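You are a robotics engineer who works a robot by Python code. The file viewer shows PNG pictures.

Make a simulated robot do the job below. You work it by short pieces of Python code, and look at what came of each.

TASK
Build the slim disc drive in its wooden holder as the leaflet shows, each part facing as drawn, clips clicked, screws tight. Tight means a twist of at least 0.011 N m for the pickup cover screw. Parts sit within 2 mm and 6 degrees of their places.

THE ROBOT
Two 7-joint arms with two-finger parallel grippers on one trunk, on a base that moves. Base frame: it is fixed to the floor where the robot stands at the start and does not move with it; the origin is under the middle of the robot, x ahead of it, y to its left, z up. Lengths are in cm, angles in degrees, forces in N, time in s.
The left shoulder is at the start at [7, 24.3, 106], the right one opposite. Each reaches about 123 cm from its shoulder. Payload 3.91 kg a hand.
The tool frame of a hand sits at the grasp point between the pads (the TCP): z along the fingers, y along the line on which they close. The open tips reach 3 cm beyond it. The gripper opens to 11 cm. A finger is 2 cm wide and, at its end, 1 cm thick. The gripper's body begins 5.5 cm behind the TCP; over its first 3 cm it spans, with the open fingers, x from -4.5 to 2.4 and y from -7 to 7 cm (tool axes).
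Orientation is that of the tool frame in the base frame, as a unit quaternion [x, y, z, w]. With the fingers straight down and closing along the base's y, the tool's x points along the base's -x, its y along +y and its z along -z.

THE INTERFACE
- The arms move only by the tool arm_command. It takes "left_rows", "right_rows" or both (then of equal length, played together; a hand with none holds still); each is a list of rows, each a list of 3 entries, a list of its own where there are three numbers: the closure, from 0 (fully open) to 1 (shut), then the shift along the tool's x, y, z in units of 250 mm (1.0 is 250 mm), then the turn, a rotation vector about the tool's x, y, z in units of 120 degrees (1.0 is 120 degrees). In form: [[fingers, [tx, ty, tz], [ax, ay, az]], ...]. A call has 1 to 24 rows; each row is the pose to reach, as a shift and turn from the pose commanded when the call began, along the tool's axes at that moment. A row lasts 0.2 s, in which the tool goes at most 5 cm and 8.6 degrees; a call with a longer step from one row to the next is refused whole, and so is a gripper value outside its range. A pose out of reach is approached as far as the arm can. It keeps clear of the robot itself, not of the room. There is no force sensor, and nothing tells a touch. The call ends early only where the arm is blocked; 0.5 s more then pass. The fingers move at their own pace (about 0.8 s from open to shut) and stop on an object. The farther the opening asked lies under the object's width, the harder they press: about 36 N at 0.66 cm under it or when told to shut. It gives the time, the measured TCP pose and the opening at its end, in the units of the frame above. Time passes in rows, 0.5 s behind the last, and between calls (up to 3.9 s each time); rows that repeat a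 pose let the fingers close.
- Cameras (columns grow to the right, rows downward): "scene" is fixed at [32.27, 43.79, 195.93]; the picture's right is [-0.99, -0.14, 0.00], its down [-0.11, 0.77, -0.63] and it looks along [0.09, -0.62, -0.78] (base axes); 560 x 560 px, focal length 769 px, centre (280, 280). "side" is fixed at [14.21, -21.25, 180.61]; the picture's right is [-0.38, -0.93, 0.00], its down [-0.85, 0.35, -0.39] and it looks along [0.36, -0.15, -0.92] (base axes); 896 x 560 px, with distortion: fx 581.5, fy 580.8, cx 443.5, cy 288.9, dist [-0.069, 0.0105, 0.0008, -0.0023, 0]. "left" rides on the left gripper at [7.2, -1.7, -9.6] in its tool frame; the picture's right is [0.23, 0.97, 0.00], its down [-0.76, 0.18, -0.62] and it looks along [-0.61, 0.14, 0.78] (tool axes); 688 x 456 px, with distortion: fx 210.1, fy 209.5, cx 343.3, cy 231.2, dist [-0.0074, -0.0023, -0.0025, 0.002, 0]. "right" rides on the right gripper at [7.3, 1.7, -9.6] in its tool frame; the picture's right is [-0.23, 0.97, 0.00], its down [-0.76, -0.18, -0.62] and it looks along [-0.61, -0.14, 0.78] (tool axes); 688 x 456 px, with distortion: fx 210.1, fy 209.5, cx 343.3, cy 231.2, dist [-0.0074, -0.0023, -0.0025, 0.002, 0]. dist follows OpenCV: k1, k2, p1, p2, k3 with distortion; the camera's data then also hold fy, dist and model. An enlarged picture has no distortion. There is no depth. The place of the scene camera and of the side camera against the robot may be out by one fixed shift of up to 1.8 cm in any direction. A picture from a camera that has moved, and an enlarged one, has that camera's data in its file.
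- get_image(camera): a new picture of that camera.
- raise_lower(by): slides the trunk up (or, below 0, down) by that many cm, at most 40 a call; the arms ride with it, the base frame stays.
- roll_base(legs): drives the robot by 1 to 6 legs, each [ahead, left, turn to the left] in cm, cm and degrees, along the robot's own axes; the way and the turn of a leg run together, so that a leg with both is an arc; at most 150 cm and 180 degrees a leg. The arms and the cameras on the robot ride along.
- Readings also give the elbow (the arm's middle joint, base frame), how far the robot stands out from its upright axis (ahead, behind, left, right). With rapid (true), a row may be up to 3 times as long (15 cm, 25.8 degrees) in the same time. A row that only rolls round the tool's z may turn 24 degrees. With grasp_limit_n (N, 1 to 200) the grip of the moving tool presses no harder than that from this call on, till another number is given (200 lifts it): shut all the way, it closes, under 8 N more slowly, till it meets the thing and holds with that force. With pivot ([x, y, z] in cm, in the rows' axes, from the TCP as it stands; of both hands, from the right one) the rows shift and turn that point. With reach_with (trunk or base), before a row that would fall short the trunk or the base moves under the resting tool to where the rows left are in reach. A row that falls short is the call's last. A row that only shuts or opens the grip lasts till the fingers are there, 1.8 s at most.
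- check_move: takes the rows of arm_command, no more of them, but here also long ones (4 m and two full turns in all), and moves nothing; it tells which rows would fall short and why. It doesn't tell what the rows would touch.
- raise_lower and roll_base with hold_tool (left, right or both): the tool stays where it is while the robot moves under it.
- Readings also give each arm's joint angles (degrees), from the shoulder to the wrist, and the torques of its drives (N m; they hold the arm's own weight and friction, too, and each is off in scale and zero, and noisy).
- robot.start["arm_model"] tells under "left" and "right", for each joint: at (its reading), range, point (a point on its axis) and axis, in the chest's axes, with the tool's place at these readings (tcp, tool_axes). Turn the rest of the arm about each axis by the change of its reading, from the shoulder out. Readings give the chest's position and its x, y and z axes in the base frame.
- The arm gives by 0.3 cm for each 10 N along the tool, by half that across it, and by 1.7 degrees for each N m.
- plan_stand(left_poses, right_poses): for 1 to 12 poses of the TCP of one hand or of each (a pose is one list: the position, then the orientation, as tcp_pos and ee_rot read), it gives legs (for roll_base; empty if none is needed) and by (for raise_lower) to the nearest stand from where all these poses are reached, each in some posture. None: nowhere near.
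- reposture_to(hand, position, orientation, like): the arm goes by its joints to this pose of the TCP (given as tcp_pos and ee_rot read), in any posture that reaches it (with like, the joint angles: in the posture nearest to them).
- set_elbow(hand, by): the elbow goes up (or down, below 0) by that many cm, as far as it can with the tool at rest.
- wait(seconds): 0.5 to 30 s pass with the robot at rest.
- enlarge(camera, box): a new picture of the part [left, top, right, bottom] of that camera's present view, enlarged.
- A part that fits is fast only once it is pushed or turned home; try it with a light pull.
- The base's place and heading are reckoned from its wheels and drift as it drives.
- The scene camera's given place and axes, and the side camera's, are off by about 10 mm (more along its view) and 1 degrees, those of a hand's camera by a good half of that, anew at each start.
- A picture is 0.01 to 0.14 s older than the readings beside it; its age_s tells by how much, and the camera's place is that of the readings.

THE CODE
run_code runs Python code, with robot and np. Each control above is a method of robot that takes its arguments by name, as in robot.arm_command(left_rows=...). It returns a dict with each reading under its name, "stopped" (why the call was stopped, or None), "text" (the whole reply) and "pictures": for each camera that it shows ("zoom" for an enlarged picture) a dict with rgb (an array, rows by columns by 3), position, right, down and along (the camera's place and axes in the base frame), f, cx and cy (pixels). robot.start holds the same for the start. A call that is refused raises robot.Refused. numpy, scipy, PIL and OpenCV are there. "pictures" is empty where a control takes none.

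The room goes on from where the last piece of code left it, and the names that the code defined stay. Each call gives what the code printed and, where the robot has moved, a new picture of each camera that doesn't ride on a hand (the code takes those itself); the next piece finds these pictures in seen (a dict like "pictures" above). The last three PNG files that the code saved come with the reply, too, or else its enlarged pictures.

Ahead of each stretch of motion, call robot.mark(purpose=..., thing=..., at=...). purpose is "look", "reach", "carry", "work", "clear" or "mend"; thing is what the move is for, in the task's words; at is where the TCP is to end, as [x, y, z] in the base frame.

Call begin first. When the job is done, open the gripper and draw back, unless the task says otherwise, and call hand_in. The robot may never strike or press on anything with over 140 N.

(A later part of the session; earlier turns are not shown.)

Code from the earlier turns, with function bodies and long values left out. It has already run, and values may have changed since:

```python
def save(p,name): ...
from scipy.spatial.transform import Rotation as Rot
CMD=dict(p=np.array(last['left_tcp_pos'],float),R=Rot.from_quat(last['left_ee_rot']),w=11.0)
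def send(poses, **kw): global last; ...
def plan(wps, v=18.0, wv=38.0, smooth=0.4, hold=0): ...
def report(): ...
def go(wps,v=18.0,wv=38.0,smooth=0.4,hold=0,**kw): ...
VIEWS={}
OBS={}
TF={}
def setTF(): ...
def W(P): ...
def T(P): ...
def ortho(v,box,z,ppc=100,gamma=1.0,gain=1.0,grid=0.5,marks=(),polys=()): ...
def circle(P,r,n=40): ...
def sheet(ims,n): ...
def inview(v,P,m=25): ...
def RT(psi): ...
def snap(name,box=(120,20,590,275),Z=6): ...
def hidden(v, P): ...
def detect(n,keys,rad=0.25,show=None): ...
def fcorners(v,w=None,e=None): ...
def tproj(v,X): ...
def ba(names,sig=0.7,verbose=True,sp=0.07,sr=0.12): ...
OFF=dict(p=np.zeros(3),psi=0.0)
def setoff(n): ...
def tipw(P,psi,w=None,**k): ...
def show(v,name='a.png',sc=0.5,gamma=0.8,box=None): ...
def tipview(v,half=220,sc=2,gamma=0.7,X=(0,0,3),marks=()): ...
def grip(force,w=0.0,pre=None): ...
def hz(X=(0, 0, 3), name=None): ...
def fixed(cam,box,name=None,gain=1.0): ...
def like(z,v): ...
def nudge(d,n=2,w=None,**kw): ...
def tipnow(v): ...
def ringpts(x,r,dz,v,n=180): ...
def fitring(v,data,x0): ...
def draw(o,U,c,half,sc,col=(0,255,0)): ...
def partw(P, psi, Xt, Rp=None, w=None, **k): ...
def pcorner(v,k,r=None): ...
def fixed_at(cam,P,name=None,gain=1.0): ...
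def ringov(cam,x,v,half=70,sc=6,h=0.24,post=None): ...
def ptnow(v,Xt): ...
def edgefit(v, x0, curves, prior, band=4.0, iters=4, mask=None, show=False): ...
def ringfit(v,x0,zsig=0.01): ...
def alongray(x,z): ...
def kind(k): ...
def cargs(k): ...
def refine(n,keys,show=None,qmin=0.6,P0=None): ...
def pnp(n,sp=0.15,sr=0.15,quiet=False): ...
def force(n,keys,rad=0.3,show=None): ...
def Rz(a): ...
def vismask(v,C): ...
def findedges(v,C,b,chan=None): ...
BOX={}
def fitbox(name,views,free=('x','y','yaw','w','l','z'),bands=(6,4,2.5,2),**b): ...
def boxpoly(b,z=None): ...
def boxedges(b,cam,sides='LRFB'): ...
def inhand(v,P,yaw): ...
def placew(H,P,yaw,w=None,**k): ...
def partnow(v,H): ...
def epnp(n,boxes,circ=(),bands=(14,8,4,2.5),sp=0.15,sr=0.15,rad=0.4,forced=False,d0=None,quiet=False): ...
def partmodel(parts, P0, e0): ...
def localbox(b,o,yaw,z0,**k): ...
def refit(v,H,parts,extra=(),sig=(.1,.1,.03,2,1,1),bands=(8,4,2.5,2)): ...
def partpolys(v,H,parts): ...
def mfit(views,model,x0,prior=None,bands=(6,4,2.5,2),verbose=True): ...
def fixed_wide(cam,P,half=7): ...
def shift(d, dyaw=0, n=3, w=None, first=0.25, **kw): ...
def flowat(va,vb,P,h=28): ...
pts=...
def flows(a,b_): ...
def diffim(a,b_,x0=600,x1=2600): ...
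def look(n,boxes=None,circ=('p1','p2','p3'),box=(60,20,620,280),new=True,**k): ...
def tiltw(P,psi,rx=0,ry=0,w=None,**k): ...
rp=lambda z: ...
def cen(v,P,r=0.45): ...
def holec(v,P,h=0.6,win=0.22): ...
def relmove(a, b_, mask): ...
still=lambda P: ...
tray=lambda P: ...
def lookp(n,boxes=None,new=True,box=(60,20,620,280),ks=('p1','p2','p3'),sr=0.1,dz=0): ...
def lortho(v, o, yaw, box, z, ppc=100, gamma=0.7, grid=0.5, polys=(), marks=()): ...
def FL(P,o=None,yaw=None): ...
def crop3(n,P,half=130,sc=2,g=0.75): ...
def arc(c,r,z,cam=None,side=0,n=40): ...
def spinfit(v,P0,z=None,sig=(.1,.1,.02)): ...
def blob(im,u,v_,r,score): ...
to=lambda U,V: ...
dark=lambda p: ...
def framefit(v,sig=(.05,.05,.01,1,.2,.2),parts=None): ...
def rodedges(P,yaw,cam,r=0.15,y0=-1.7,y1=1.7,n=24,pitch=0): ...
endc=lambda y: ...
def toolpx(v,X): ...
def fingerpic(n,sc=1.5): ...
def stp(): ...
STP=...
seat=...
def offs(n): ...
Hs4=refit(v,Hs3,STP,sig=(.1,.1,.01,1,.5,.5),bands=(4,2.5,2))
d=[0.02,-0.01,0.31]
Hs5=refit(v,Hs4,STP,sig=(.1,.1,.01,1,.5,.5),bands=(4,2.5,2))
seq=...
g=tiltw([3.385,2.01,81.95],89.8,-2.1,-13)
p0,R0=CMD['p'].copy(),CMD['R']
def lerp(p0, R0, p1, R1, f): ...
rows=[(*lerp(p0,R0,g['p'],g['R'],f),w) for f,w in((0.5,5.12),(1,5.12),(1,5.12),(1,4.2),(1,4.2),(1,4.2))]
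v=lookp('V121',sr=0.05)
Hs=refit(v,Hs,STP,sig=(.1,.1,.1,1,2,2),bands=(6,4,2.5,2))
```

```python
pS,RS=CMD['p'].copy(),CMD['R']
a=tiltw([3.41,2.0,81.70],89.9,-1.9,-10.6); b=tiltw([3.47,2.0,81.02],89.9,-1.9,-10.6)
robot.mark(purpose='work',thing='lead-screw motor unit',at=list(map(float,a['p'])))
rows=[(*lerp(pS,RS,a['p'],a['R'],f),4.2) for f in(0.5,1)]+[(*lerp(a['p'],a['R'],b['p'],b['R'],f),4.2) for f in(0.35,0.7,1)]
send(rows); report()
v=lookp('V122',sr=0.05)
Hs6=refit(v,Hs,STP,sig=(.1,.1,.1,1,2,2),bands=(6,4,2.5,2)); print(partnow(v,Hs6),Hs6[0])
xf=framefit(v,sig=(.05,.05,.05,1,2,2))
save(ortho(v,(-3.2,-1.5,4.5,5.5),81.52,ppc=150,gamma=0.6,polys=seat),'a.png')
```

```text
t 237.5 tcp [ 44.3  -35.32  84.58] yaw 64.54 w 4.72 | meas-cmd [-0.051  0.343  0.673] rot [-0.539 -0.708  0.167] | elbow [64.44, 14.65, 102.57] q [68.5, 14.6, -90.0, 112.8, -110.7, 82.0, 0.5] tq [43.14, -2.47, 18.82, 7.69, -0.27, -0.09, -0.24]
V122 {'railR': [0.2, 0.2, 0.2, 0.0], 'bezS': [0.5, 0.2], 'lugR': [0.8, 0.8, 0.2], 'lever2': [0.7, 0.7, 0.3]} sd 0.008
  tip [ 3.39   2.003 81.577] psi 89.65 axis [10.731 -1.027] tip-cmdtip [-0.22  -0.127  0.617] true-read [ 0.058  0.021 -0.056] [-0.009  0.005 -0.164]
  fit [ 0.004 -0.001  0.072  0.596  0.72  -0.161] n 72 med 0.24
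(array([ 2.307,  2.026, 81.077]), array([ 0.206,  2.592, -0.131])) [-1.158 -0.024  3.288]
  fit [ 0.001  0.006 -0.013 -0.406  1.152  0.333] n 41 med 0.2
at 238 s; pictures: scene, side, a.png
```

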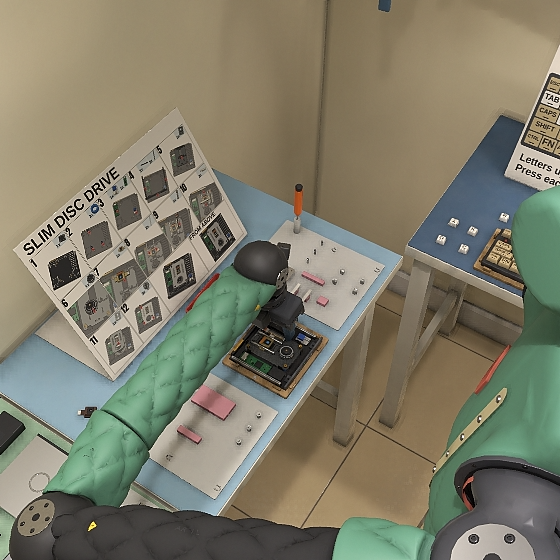

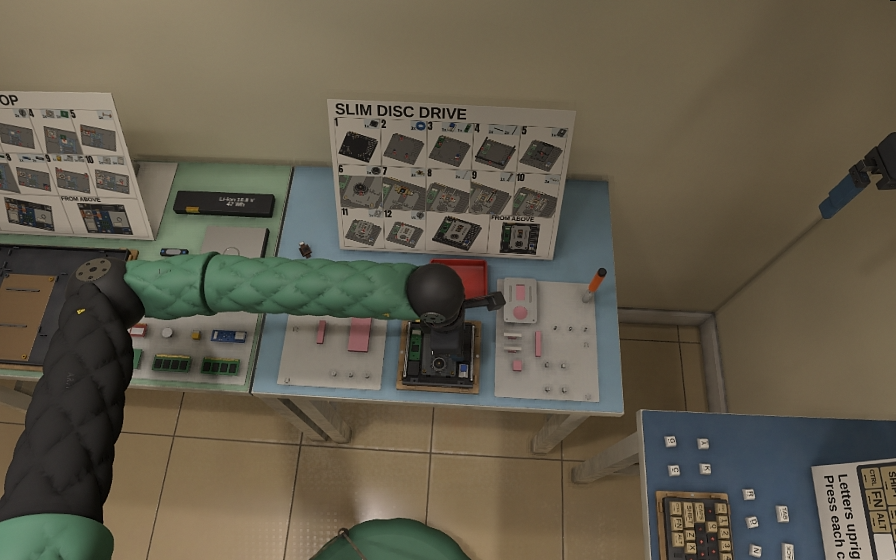

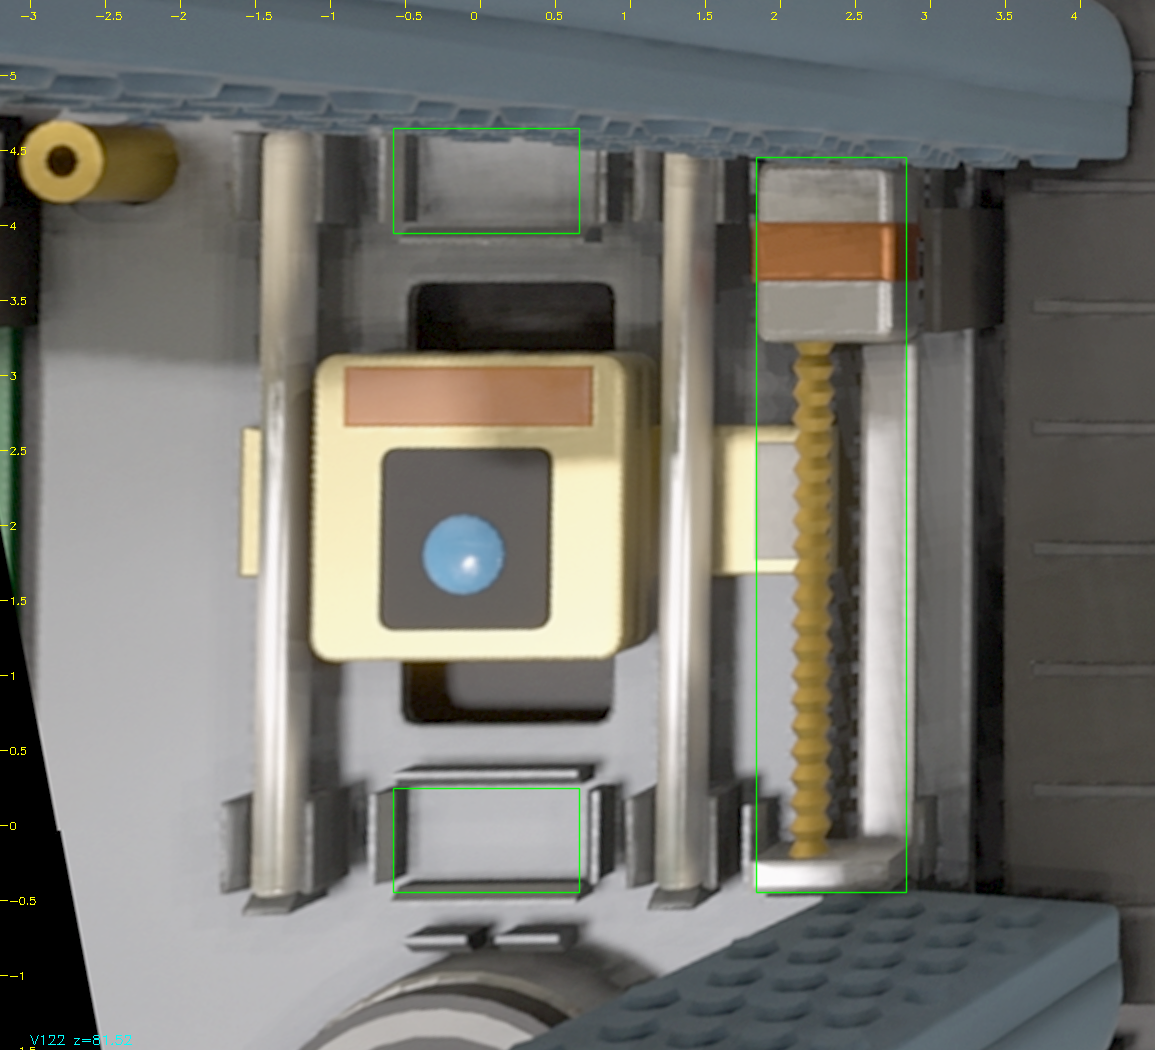

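```python
pS,RS=CMD['p'].copy(),CMD['R']
a=tiltw([3.40,2.0,81.62],89.9,-1.1,-10.7); b=tiltw([3.375,2.0,81.80],89.9,0.3,-13.0); c=tiltw([3.375,2.0,82.02],89.9,0.3,-13.0)
robot.mark(purpose='work',thing='lead-screw motor unit',at=list(map(float,c['p'])))
rows=[(*lerp(pS,RS,a['p'],a['R'],f),4.2) for f in(0.5,1)]+[(b['p'],b['R'],4.2),(c['p'],c['R'],4.2)]
send(rows); report()
v=lookp('V123',sr=0.05)
Hs7=refit(v,Hs6,STP,sig=(.1,.1,.1,1,2,2),bands=(6,4,2.5,2)); print(partnow(v,Hs7),Hs7[0])
xf=framefit(v,sig=(.05,.05,.2,1,2,2))
save(ortho(v,(-3.2,-1.5,4.5,5.5),81.52,ppc=150,gamma=0.6,polys=seat),'a.png')
pts.update(lens=[0,1.85,81.75],fsock=[0.65,-0.1,81.5],rodF=[1.3,-0.4,81.6],band=[2.3,3.8,81.7])
flows('V122','V123')
```

```text
t 238.8 tcp [ 44.3  -35.18  84.99] yaw 64.78 w 4.72 | meas-cmd [-0.04   0.236  0.107] rot [ 0.098  0.047 -0.013] | elbow [64.12, 15.29, 102.3] q [68.2, 15.6, -89.5, 114.3, -112.4, 80.5, 1.2] tq [52.02, -2.46, 28.18, 12.07, -0.17, 0.04, -0.53]
V123 {'railR': [0.3, 0.2, 0.2, 0.0], 'bezS': [0.5, 0.1], 'lugR': [0.9, 1.1, 0.3], 'lever2': [0.8, 0.7, 0.0]} sd 0.008
  tip [ 3.321  2.002 81.967] psi 90.02 axis [12.83   0.235] tip-cmdtip [-0.194 -0.128  0.007] true-read [ 0.006  0.013 -0.099] [-0.009 -0.003 -0.038]
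  fit [-0.019 -0.004 -0.107 -0.395  1.016 -0.427] n 57 med 0.15
(array([ 2.238,  2.024, 81.32 ]), array([0.211, 1.47 , 0.642])) [-1.2   -0.02   3.388]
  fit [ 0.033 -0.023  0.063 -0.122  0.203  1.232] n 40 med 0.25
V122 V123 {'p1': [0.5, -16.2], 'latch': [-8.0, -12.2], 'lug': [-8.5, -8.0], 'wr': [-7.1, -3.7], 'cleatFR': [-14.9, -2.1], 'rib': [155.6, 67.2], 'lever': [-8.4, -10.0], 'plateF': [-7.8, -9.9], 'fwin': [-0.2, -5.4], 'fback': [1.5, -5.3], 'lens': [-0.0, -4.0], 'fsock': [-0.6, -3.1], 'rodF': [-0.1, -2.3], 'band': [0.3, -0.5]}
at 239 s; pictures: scene, side, a.png
```

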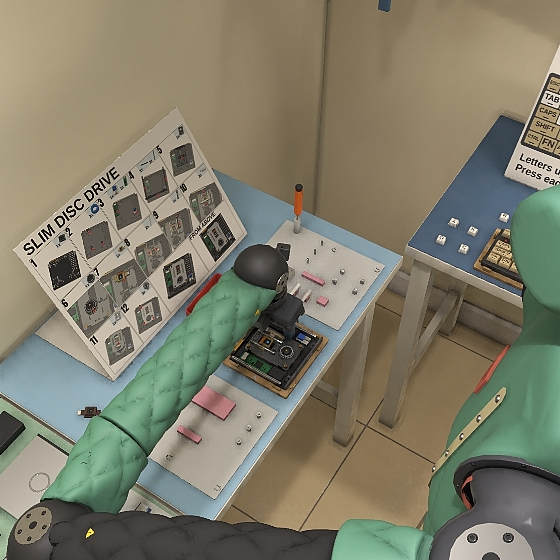

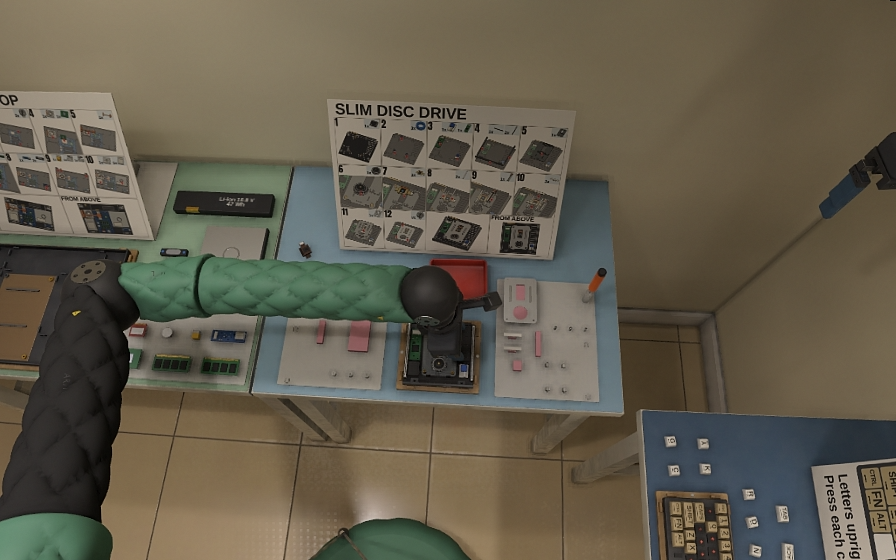

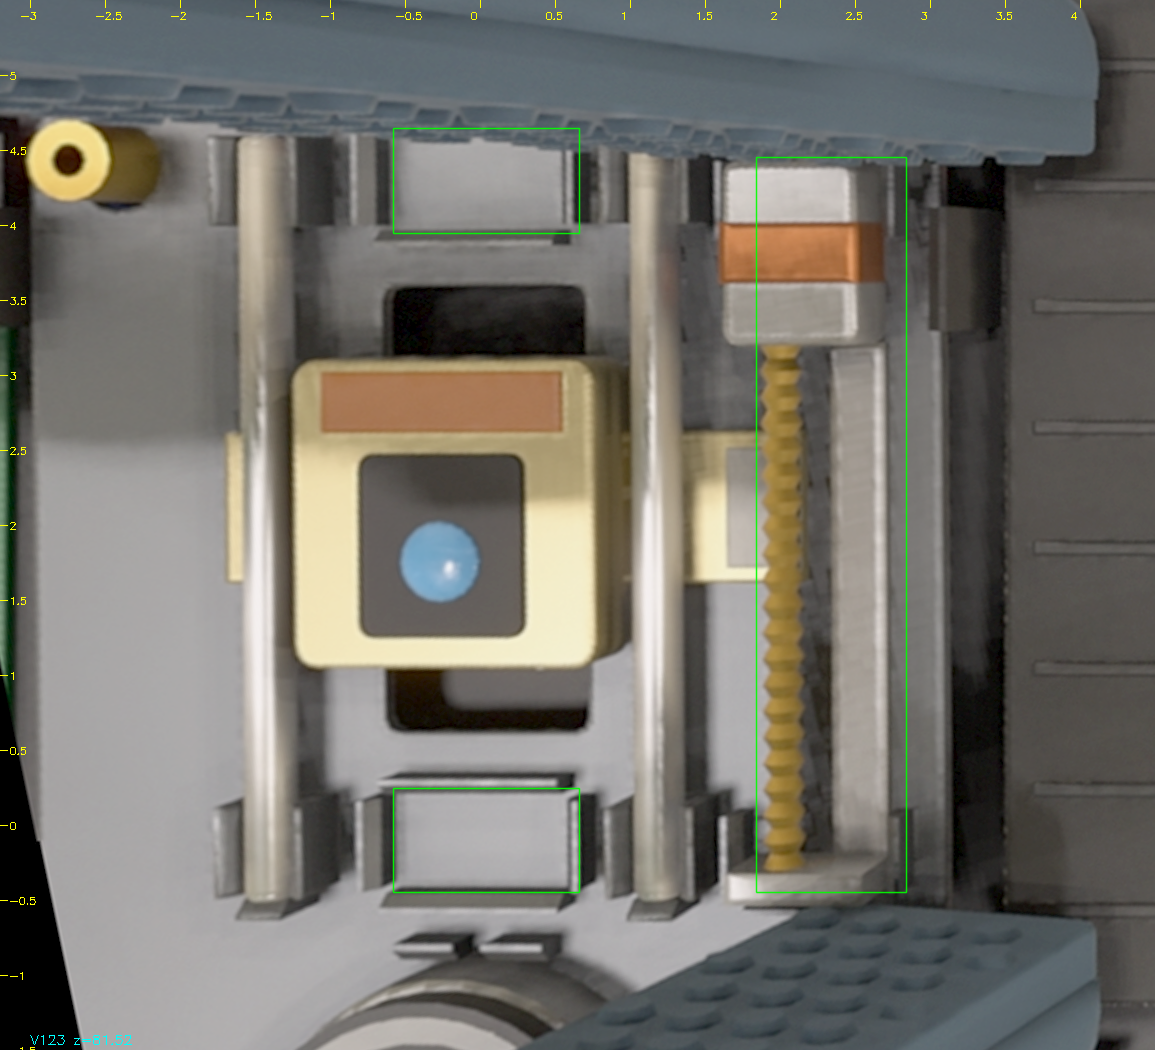

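```python
vsC=['V63s','V83s','V93s','V99','V114','V116','V121','V68s','V91s']
ims=[ortho(VIEWS[n],(11,0.3,15.6,5.2),81.6,ppc=85,gamma=1.0) for n in vsC]
save(sheet(ims,3),'a.png')
for n in vsC: print(n,T(VIEWS[n]['position']).round(1))
```

```text
V63s [  6.5 -10.4  94.6]
V83s [ 7.8 -7.4 94. ]
V93s [ 1.8 -9.9 94.5]
V99 [16.  -9.1 94. ]
V114 [24.4  4.9 95.9]
V116 [ 9.   3.8 95.9]
V121 [ 8.2  4.3 95.7]
V68s [28.  -9.1 94.2]
V91s [ 17.7 -13.5  94.2]
at 239 s; pictures: a.png
```

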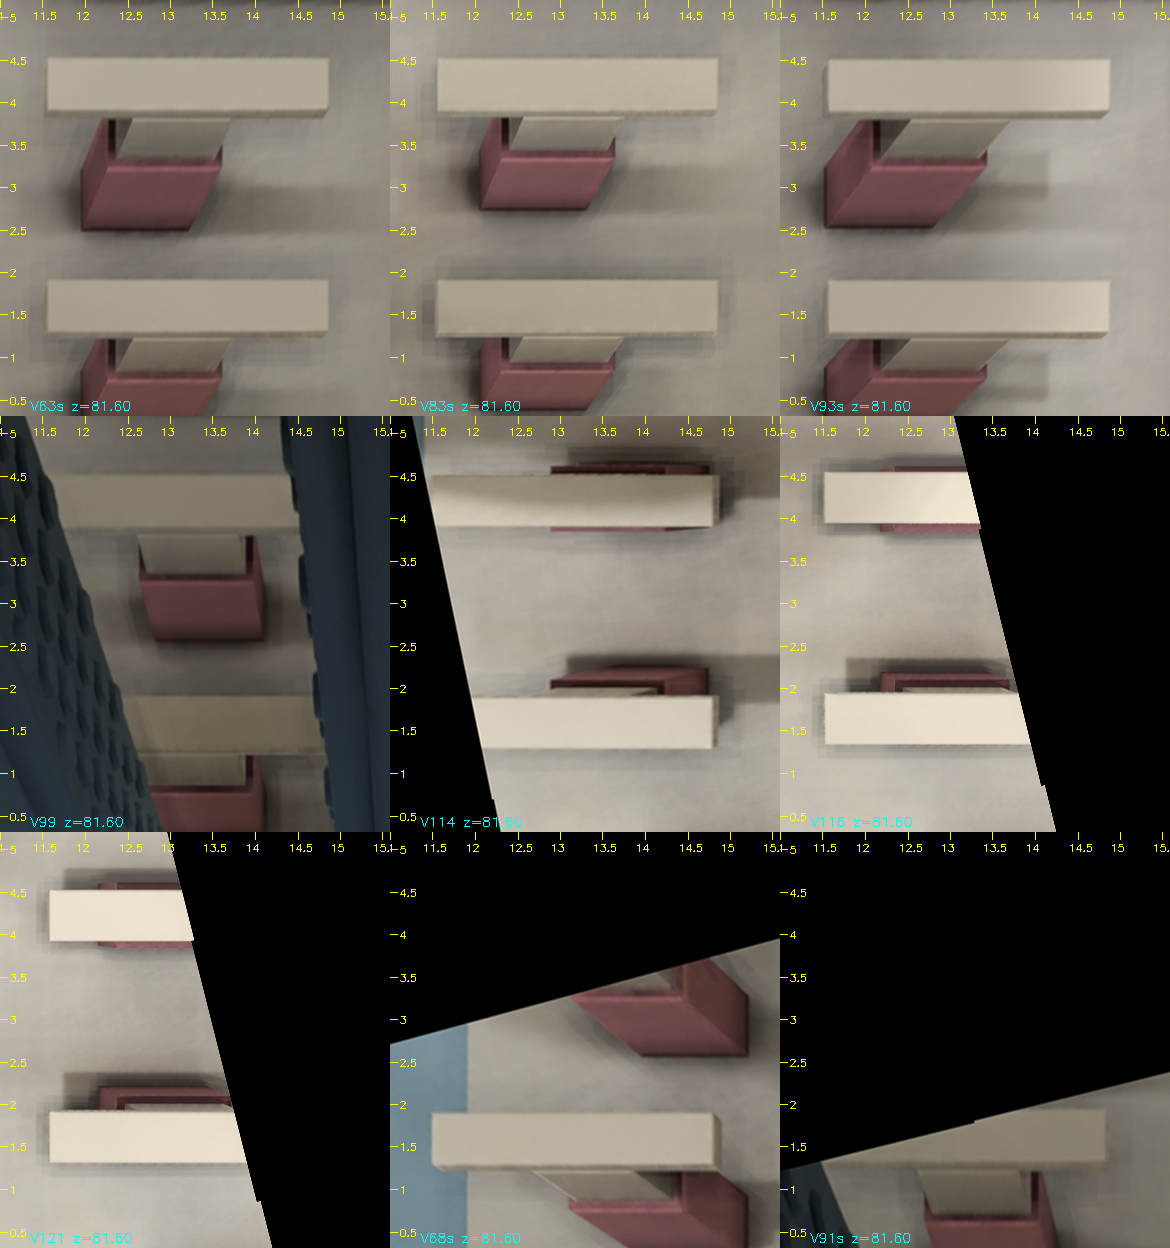

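```python
vs=['V63s','V83s','V93s','V99','V114','V68s','V121']
fitbox('clF',vs,c=[13.18,1.6],yaw=0,w=3.3,l=0.6,z=81.63,t=0.08,m=0.08,n=12,free=('x','y','yaw','w','l','z','t'),bands=(4,2.5,2))
fitbox('clB',vs,c=[13.18,4.2],yaw=0,w=3.3,l=0.6,z=81.63,t=0.08,m=0.08,n=12,free=('x','y','yaw','w','l','z','t'),bands=(4,2.5,2))
print(BOX['pkOrange'],BOX['pkBlack'])
fitbox('pkO2',['V107','V108','V116','V117','V119','V120','V121'],c=[0.03,2.88],yaw=0,w=1.6,l=0.38,z=81.75,t=0,m=0.05,n=10,free=('x','y','w','l','z'),bands=(5,3,2))
fitbox('pkB2',['V107','V108','V116','V117','V119','V120','V121'],c=[0.03,1.93],yaw=0,w=1.1,l=1.2,z=81.75,t=0,m=0.15,n=10,free=('x','y','w','l','z'),bands=(5,3,2))
save(np.hstack([ortho(VIEWS[n],(-1.8,-3.8,1.8,0.6),82.03,ppc=130,gamma=0.6,polys=[circle([0.03,-2.2,82.03],1.3)]) for n in('V107','V112','V120')]),'a.png')
```

```text
clF  fit [13.179  1.601  0.079  3.314  0.565 81.628  0.058] n 219 med 0.32
clB  fit [13.21   4.216 -0.134  3.301  0.609 81.594  0.005] n 205 med 0.26
{'c': [np.float64(14.188490878357722), np.float64(-0.6878258081677712)], 'yaw': np.float64(-0.05813129124184399), 'w': np.float64(1.6070966890366), 'l': np.float64(0.41269573628074163), 'z': np.float64(81.71234201936181), 't': 0, 'm': 0.05, 'n': 10} {'c': [np.float64(14.186538776452833), np.float64(-1.622087922571702)], 'yaw': np.float64(-0.03132879551303529), 'w': np.float64(1.1123054865749409), 'l': np.float64(1.2138317086109633), 'z': np.float64(81.72911987758764), 't': 0, 'm': 0.12, 'n': 10}
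pkO2  fit [ 0.017  2.882  1.605  0.465 81.719] n 231 med 0.22
pkB2  fit [ 0.012  1.917  1.11   1.2   81.726] n 238 med 0.02
at 239 s; pictures: a.png
```

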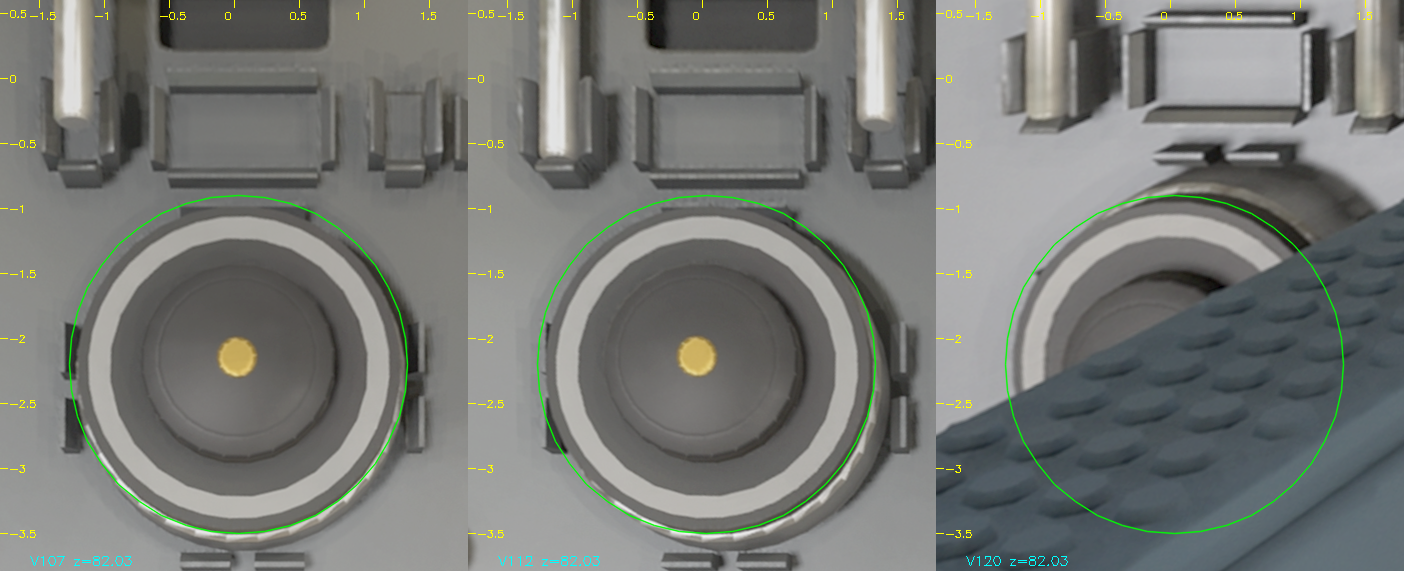

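```python
p0,R0=CMD['p'].copy(),CMD['R']
dn=tiltw([3.42,2.0,81.80],89.9,0.0,-12.8)
robot.mark(purpose='clear',thing='lead-screw motor unit',at=list(map(float,dn['p']+[0,0,1.5])))
rows=[(dn['p'],dn['R'],w) for w in(4.2,4.2,5.1,5.1,5.1)]
send(rows,grasp_limit_n=16)
OFF['p']=np.array([-0.18,-0.10,0.05])
hov=tipw([13.18,4.2,82.1],90,1.4,v=7)
up=tiltw([3.45,2.0,83.2],90,0,-11,w=5.1,v=8)
rows=plan([up,tipw([12.2,4.0,83.3],90,1.6),hov],18,38,0.4,1)
send(rows[:2])
robot.mark(purpose='reach',thing='rod clamp',at=list(map(float,hov['p'])))
send(rows[2:]); report()
v=snap('V124',(60,20,620,280)); epnp('V124',['matR'],['ch1','ch2','ch3'],sr=0.08)
cl=[boxpoly(dict(c=[13.18,y],yaw=0,w=3.3,l=0.6,z=81.62)) for y in(1.6,4.2)]
save(ortho(v,(11,0.8,15.6,5.6),81.62,ppc=170,gamma=1.0,polys=cl),'a.png')
save(fixed_wide('side',[0,1,81.5]),'b.png')
```

```text
t 243.3 tcp [ 41.84 -45.79  85.12] yaw 65.00 w 1.53 | meas-cmd [0.014 0.073 0.07 ] rot [0.132 0.22  0.169] | elbow [61.83, 0.84, 105.34] q [72.3, -0.3, -92.3, 99.2, -108.1, 90.4, 3.1] tq [52.74, -6.47, 28.18, 10.63, -0.45, 0.09, -0.5]
V124 {'matR': [0.2, 0.0], 'ch1': 1.5, 'ch2': 1.2, 'ch3': 0.2} sd 0.01
  tip [13.215  4.169 82.171] psi 90.15 axis [-0.017 -0.249] tip-cmdtip [-0.145 -0.131  0.121] true-read [-0.072 -0.1    0.051] [-0.011 -0.002 -0.121]
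at 243 s; pictures: scene, side, a.png, b.png
```

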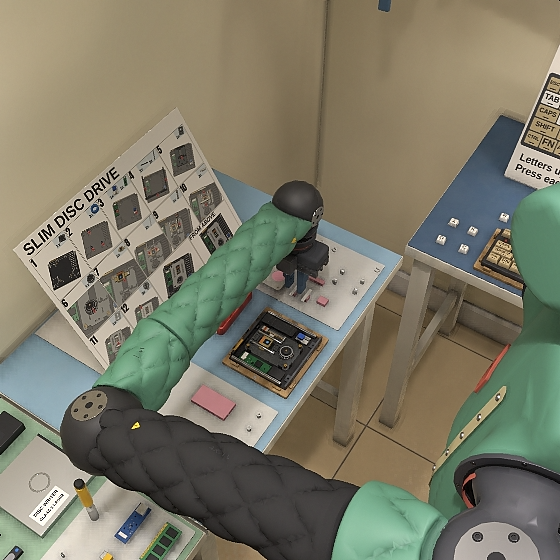

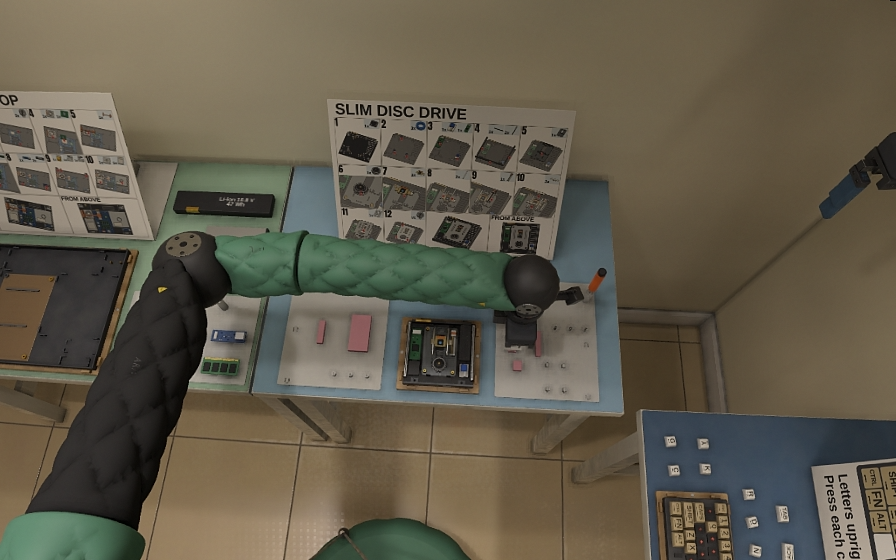

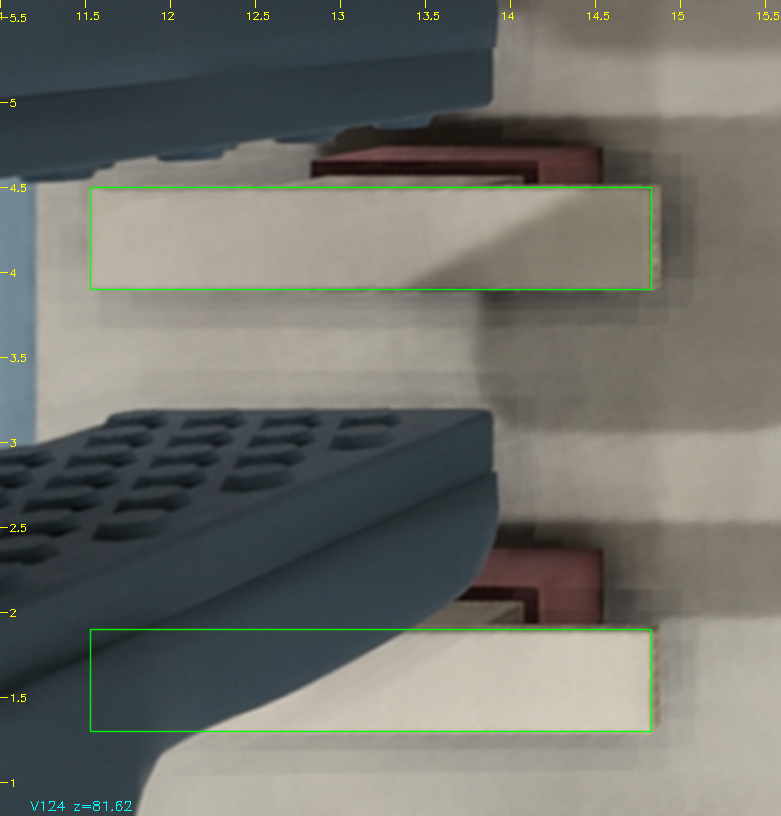

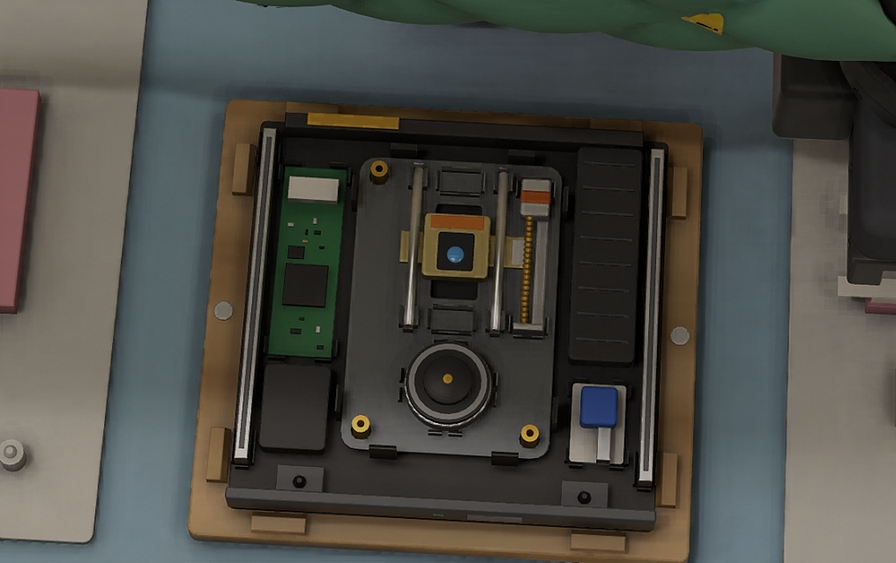

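```python
d=np.array([-0.02,0.02,-0.66]); p0=CMD['p'].copy(); R0=CMD['R']
robot.mark(purpose='reach',thing='rod clamp',at=list(map(float,p0+TF['R'].apply(d))))
rows=[(p0+TF['R'].apply([d[0],d[1],d[2]*f]),R0,w) for f,w in((0.45,1.4),(0.85,1.2),(1,1.0),(1,0.8),(1,0.3),(1,0.3),(1,0.3))]
send(rows,grasp_limit_n=20); report()
v=snap('V125',(60,20,620,280)); epnp('V125',['matR'],['ch1','ch2','ch3'],sr=0.08)
save(ortho(v,(11,0.8,15.6,5.6),81.62,ppc=170,gamma=1.0,polys=cl),'a.png')
```

```text
t 246.2 tcp [ 41.85 -45.61  84.54] yaw 64.84 w 0.54 | meas-cmd [-0.003  0.243  0.15 ] rot [-0.22   0.132  0.011] | elbow [61.93, 1.0, 104.83] q [71.9, -0.1, -92.7, 99.2, -108.7, 89.8, 3.0] tq [53.91, -6.15, 28.19, 10.89, -0.37, 0.18, -0.4]
V125 {'matR': [0.2, 0.2], 'ch1': 1.6, 'ch2': 1.4, 'ch3': 0.3} sd 0.009
  tip [13.123  4.152 81.463] psi 90.13 axis [ 0.231 -0.026] tip-cmdtip [-0.217 -0.168  0.073] true-read [-0.01  -0.061 -0.077] [ 0.022 -0.01   0.017]
at 246 s; pictures: scene, side, a.png
```

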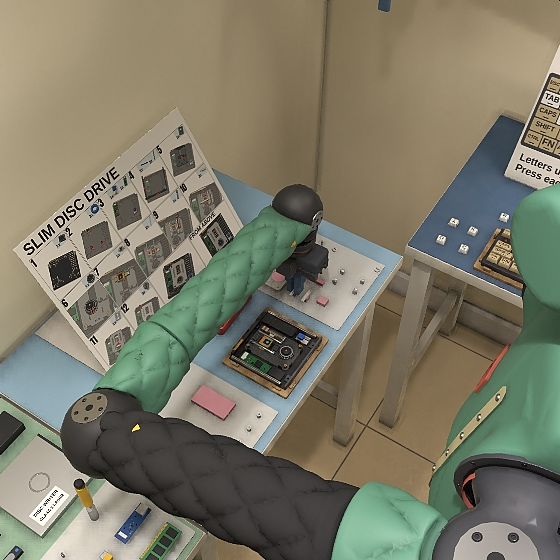

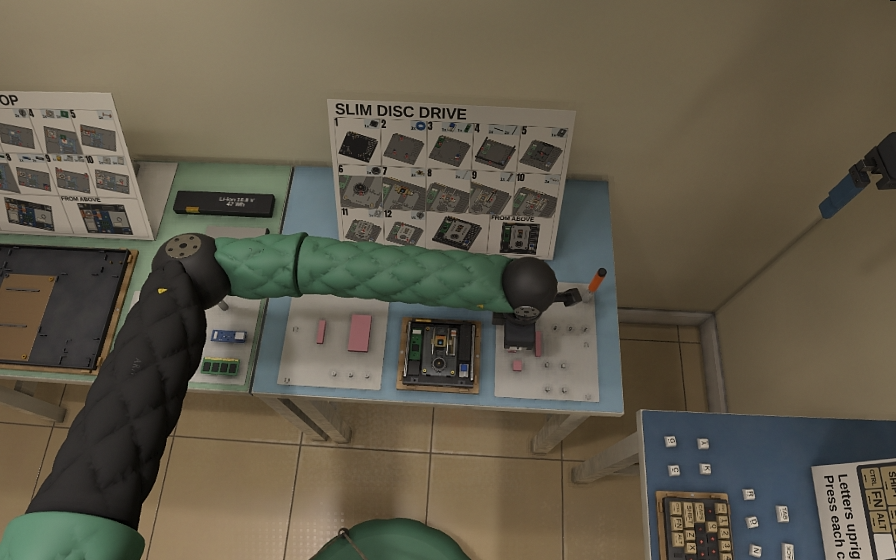

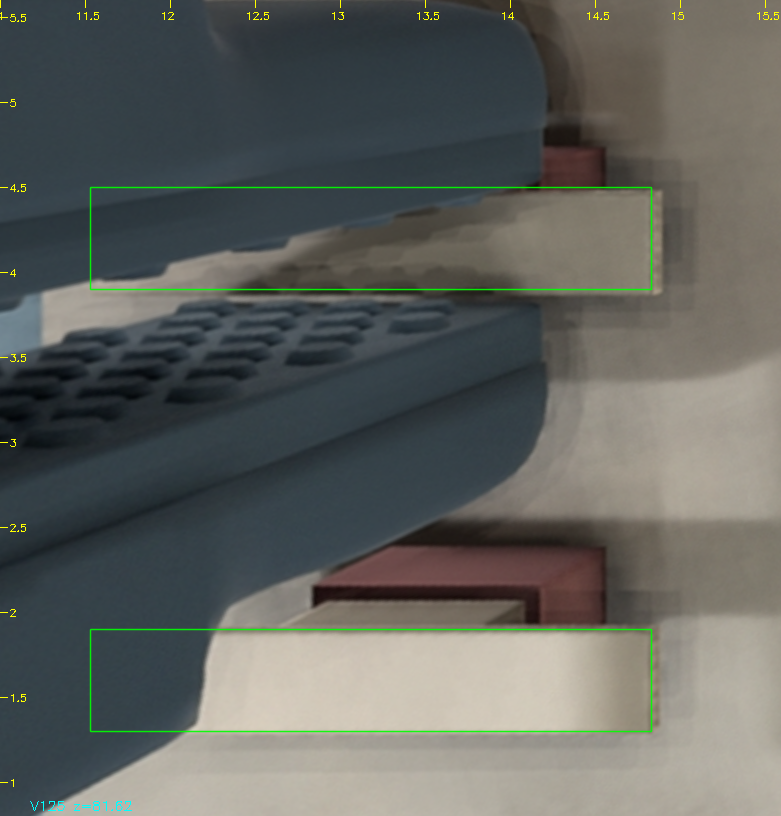

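```python
CLP=[dict(c=[0,0],yaw=0,w=3.3,l=0.6,z=0.55,t=0.07,m=0.06,n=16,sides='LRFB')]
v=VIEWS['V125']; Hc=inhand(v,[13.19,4.18,81.07],0)
Hc=refit(v,Hc,CLP,sig=(.1,.1,.005,1,.1,.1),bands=(4,2.5,2)); print(partnow(v,Hc),Hc[0])
OFF['p']=np.array([-0.15,-0.20,0.05])
hov=placew(Hc,[0.02,4.28,81.72],0,v=6)
robot.mark(purpose='carry',thing='rod clamp',at=list(map(float,hov['p'])))
go([placew(Hc,[13.22,4.13,82.2],0,v=7),placew(Hc,[11.5,4.2,83.1],0),placew(Hc,[0.8,4.25,83.0],0),placew(Hc,[0.04,4.28,82.4],0,v=8),hov],hold=1)
v=lookp('V126',sr=0.05); print([k for k in OBS if k[0]=='V126'])
Hc2=refit(v,Hc,CLP,sig=(.1,.1,.005,1,.1,.1),bands=(4,2.5,2)); print(partnow(v,Hc2),Hc2[0])
xf=framefit(v)
save(ortho(v,(-3.2,0.5,4.5,6.5),81.52,ppc=150,gamma=0.6,polys=seat),'a.png'); show(v,'b.png',sc=0.45)
```

```text
fit [ 0.019 -0.01   0.     0.072 -0.    -0.   ] n 22 med 0.0
(array([13.209,  4.17 , 81.07 ]), array([ 0.072, -0.   , -0.   ])) [ 0.085 -0.019  3.393]
t 248.1 tcp [ 47.67 -33.86  85.14] yaw 64.93 w 0.54 | meas-cmd [0.024 0.056 0.077] rot [0.171 0.133 0.052] | elbow [65.61, 13.42, 105.71] q [72.5, 13.8, -92.0, 110.7, -108.4, 89.9, 0.5] tq [54.34, -4.42, 28.32, 10.38, -0.45, 0.16, -0.33]
V126 {'railL': [0.0, 0.2, 0.3], 'railR': [0.6, 0.7, 0.2, 0.3], 'bezS': [0.2, 0.3], 'lugR': [0.2, 0.3, 0.3], 'lugL': [0.2, 0.1, 0.2], 'lever2': [0.2, 0.8, 0.5], 'p2': 0.3, 'p3': 0.3} sd 0.009
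  tip [-0.101  4.238 82.124] psi 90.11 axis [ 0.161 -0.21 ] tip-cmdtip [-0.185 -0.223  0.061] true-read [-0.12  -0.211 -0.016] [-0.03   0.004 -0.093]
[('V126', 'p2'), ('V126', 'p3')]
  fit [ 0.002 -0.006  0.     0.137 -0.001  0.   ] n 22 med 0.03
(array([-0.014,  4.25 , 81.731]), array([ 0.196,  0.069, -0.184])) [ 0.086 -0.013  3.393]
  fit [-0.03  -0.008 -0.007  0.065 -0.406  0.036] n 64 med 0.2
at 248 s; pictures: scene, side, a.png, b.png
```

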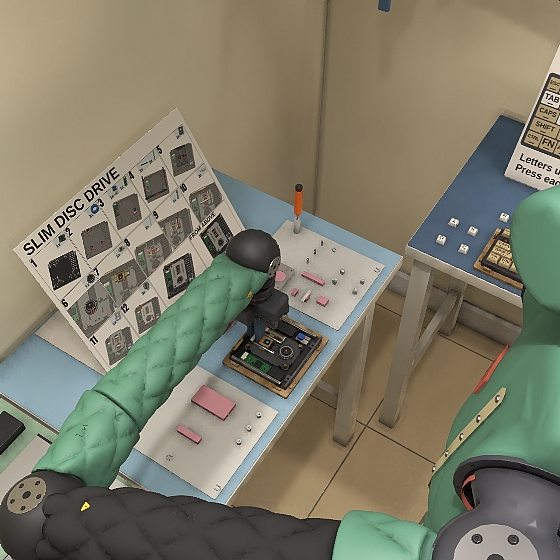

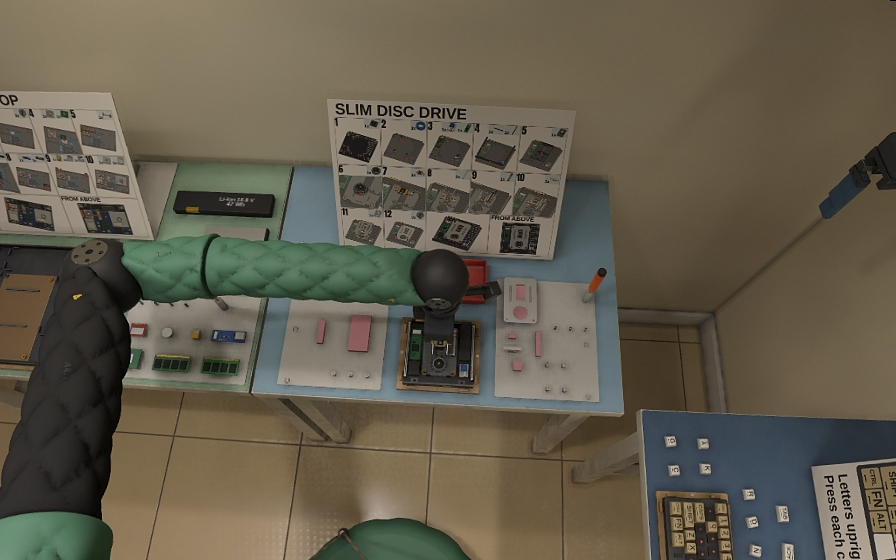

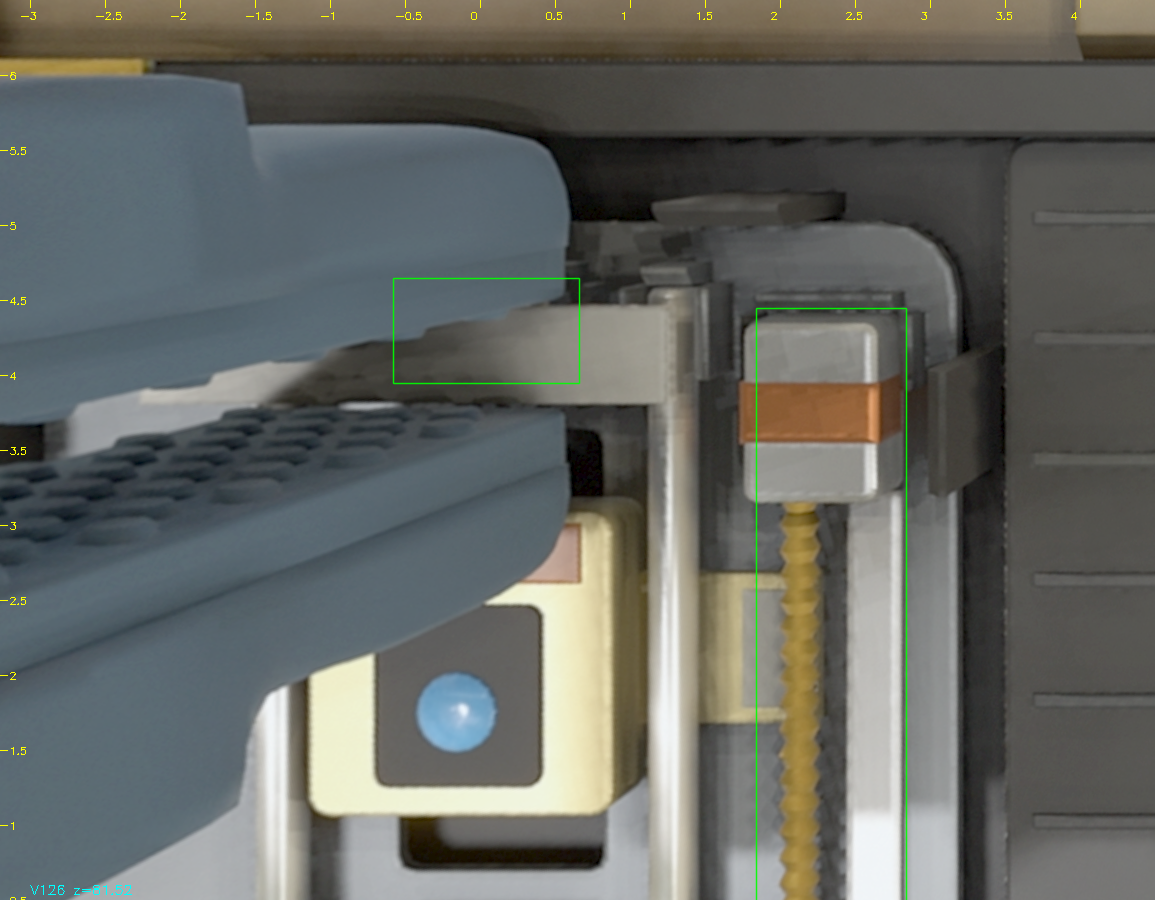

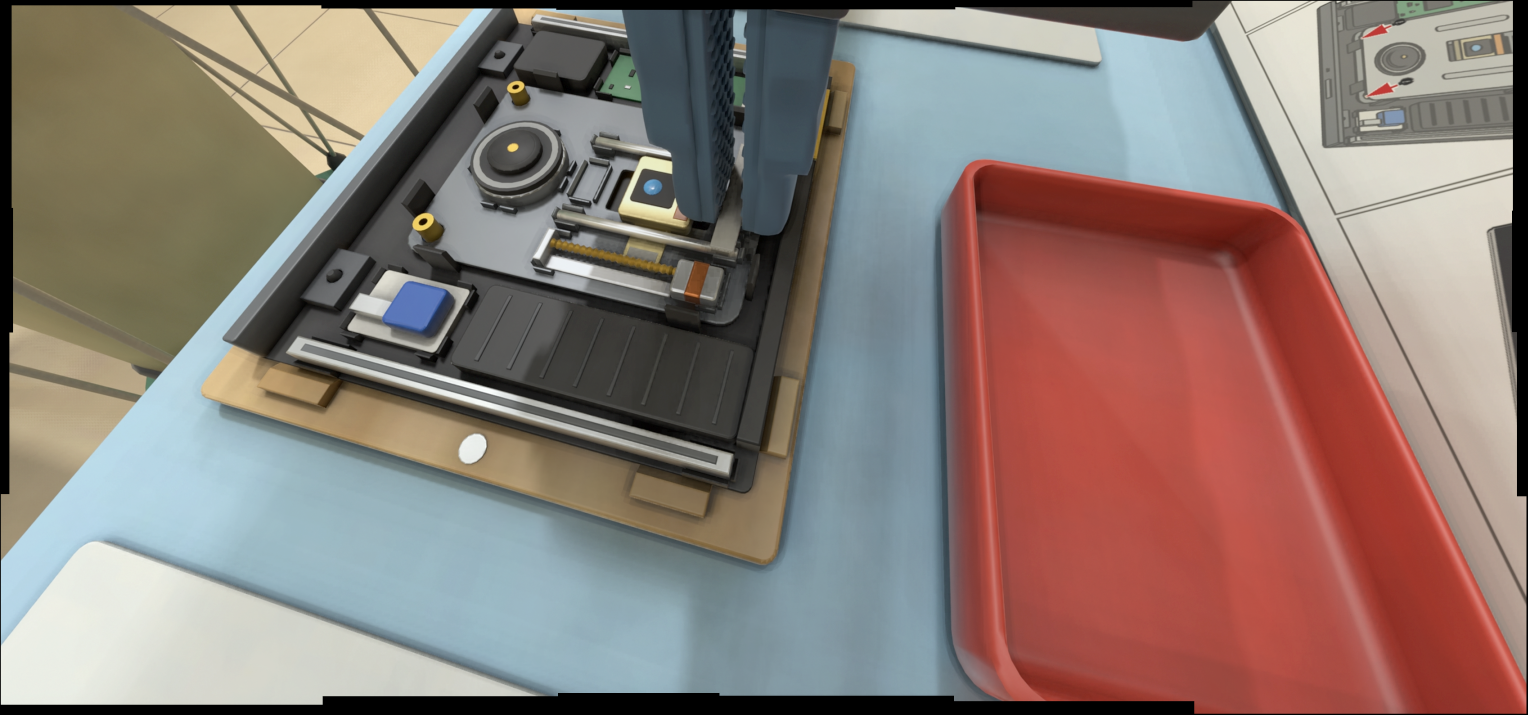

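```python
OFF['p']=np.array([-0.175,-0.215,0.06])
def placet(H,P,yaw,rx=0,ry=0,w=None,**k):
    R=Rz(-OFF['psi'])*TF['R']*Rot.from_euler('xy',[rx,ry],degrees=True)*Rz(yaw)*H[1].inv(); d=dict(p=W(np.array(P,float)-OFF['p'])-R.apply(H[0]),R=R,**k)
    if w is not None: d['w']=w
    return d
a=placet(Hc2,[-0.005,4.285,81.32],0,-0.8,0.3)
robot.mark(purpose='carry',thing='rod clamp',at=list(map(float,a['p'])))
pS,RS=CMD['p'].copy(),CMD['R']; m=placet(Hc2,[-0.005,4.285,81.64],0,-0.3,0.1)
send([(m['p'],m['R'],0.3)]+[(*lerp(m['p'],m['R'],a['p'],a['R'],f),0.3) for f in(0.4,0.8,1)]); report()
v=lookp('V127',sr=0.05)
Hc3=refit(v,Hc2,CLP,sig=(.1,.1,.005,1,.1,.1),bands=(4,2.5,2)); print(partnow(v,Hc3),Hc3[0])
xf=framefit(v,sig=(.05,.05,.05,1,2,2))
save(ortho(v,(-3.2,0.5,4.5,6.5),81.52,ppc=150,gamma=0.6,polys=seat),'a.png')
```

```text
t 249.2 tcp [ 47.8 -33.7  84.9] yaw 64.84 w 0.54 | meas-cmd [0.094 0.262 0.247] rot [-0.018 -0.06   0.089] | elbow [65.56, 13.49, 105.55] q [72.2, 13.8, -92.1, 110.2, -108.0, 89.9, 0.1] tq [54.03, -1.73, 27.62, 10.96, -0.45, 0.09, -0.39]
V127 {'railL': [0.2, 0.2, 0.2], 'railR': [0.7, 0.7, 0.2, 0.3], 'bezS': [0.2, 0.2], 'lugR': [0.1, 0.2, 0.2], 'lugL': [0.2, 0.3, 0.0], 'lever2': [0.2, 0.9, 0.7], 'p2': 0.5, 'p3': 0.2} sd 0.012
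  tip [-0.154  4.284 81.765] psi 90.10 axis [-0.025 -0.788] tip-cmdtip [-0.238 -0.209  0.111] true-read [ 0.037 -0.184 -0.135] [-0.037  0.043 -0.012]
  fit [-0.001 -0.009 -0.     0.015  0.     0.001] n 20 med 0.03
(array([-0.069,  4.283, 81.371]), array([ 0.196,  0.256, -0.761])) [ 0.085 -0.004  3.394]
  fit [-0.043  0.006 -0.018  0.143 -0.443  0.03 ] n 66 med 0.18
at 249 s; pictures: scene, side, a.png
```

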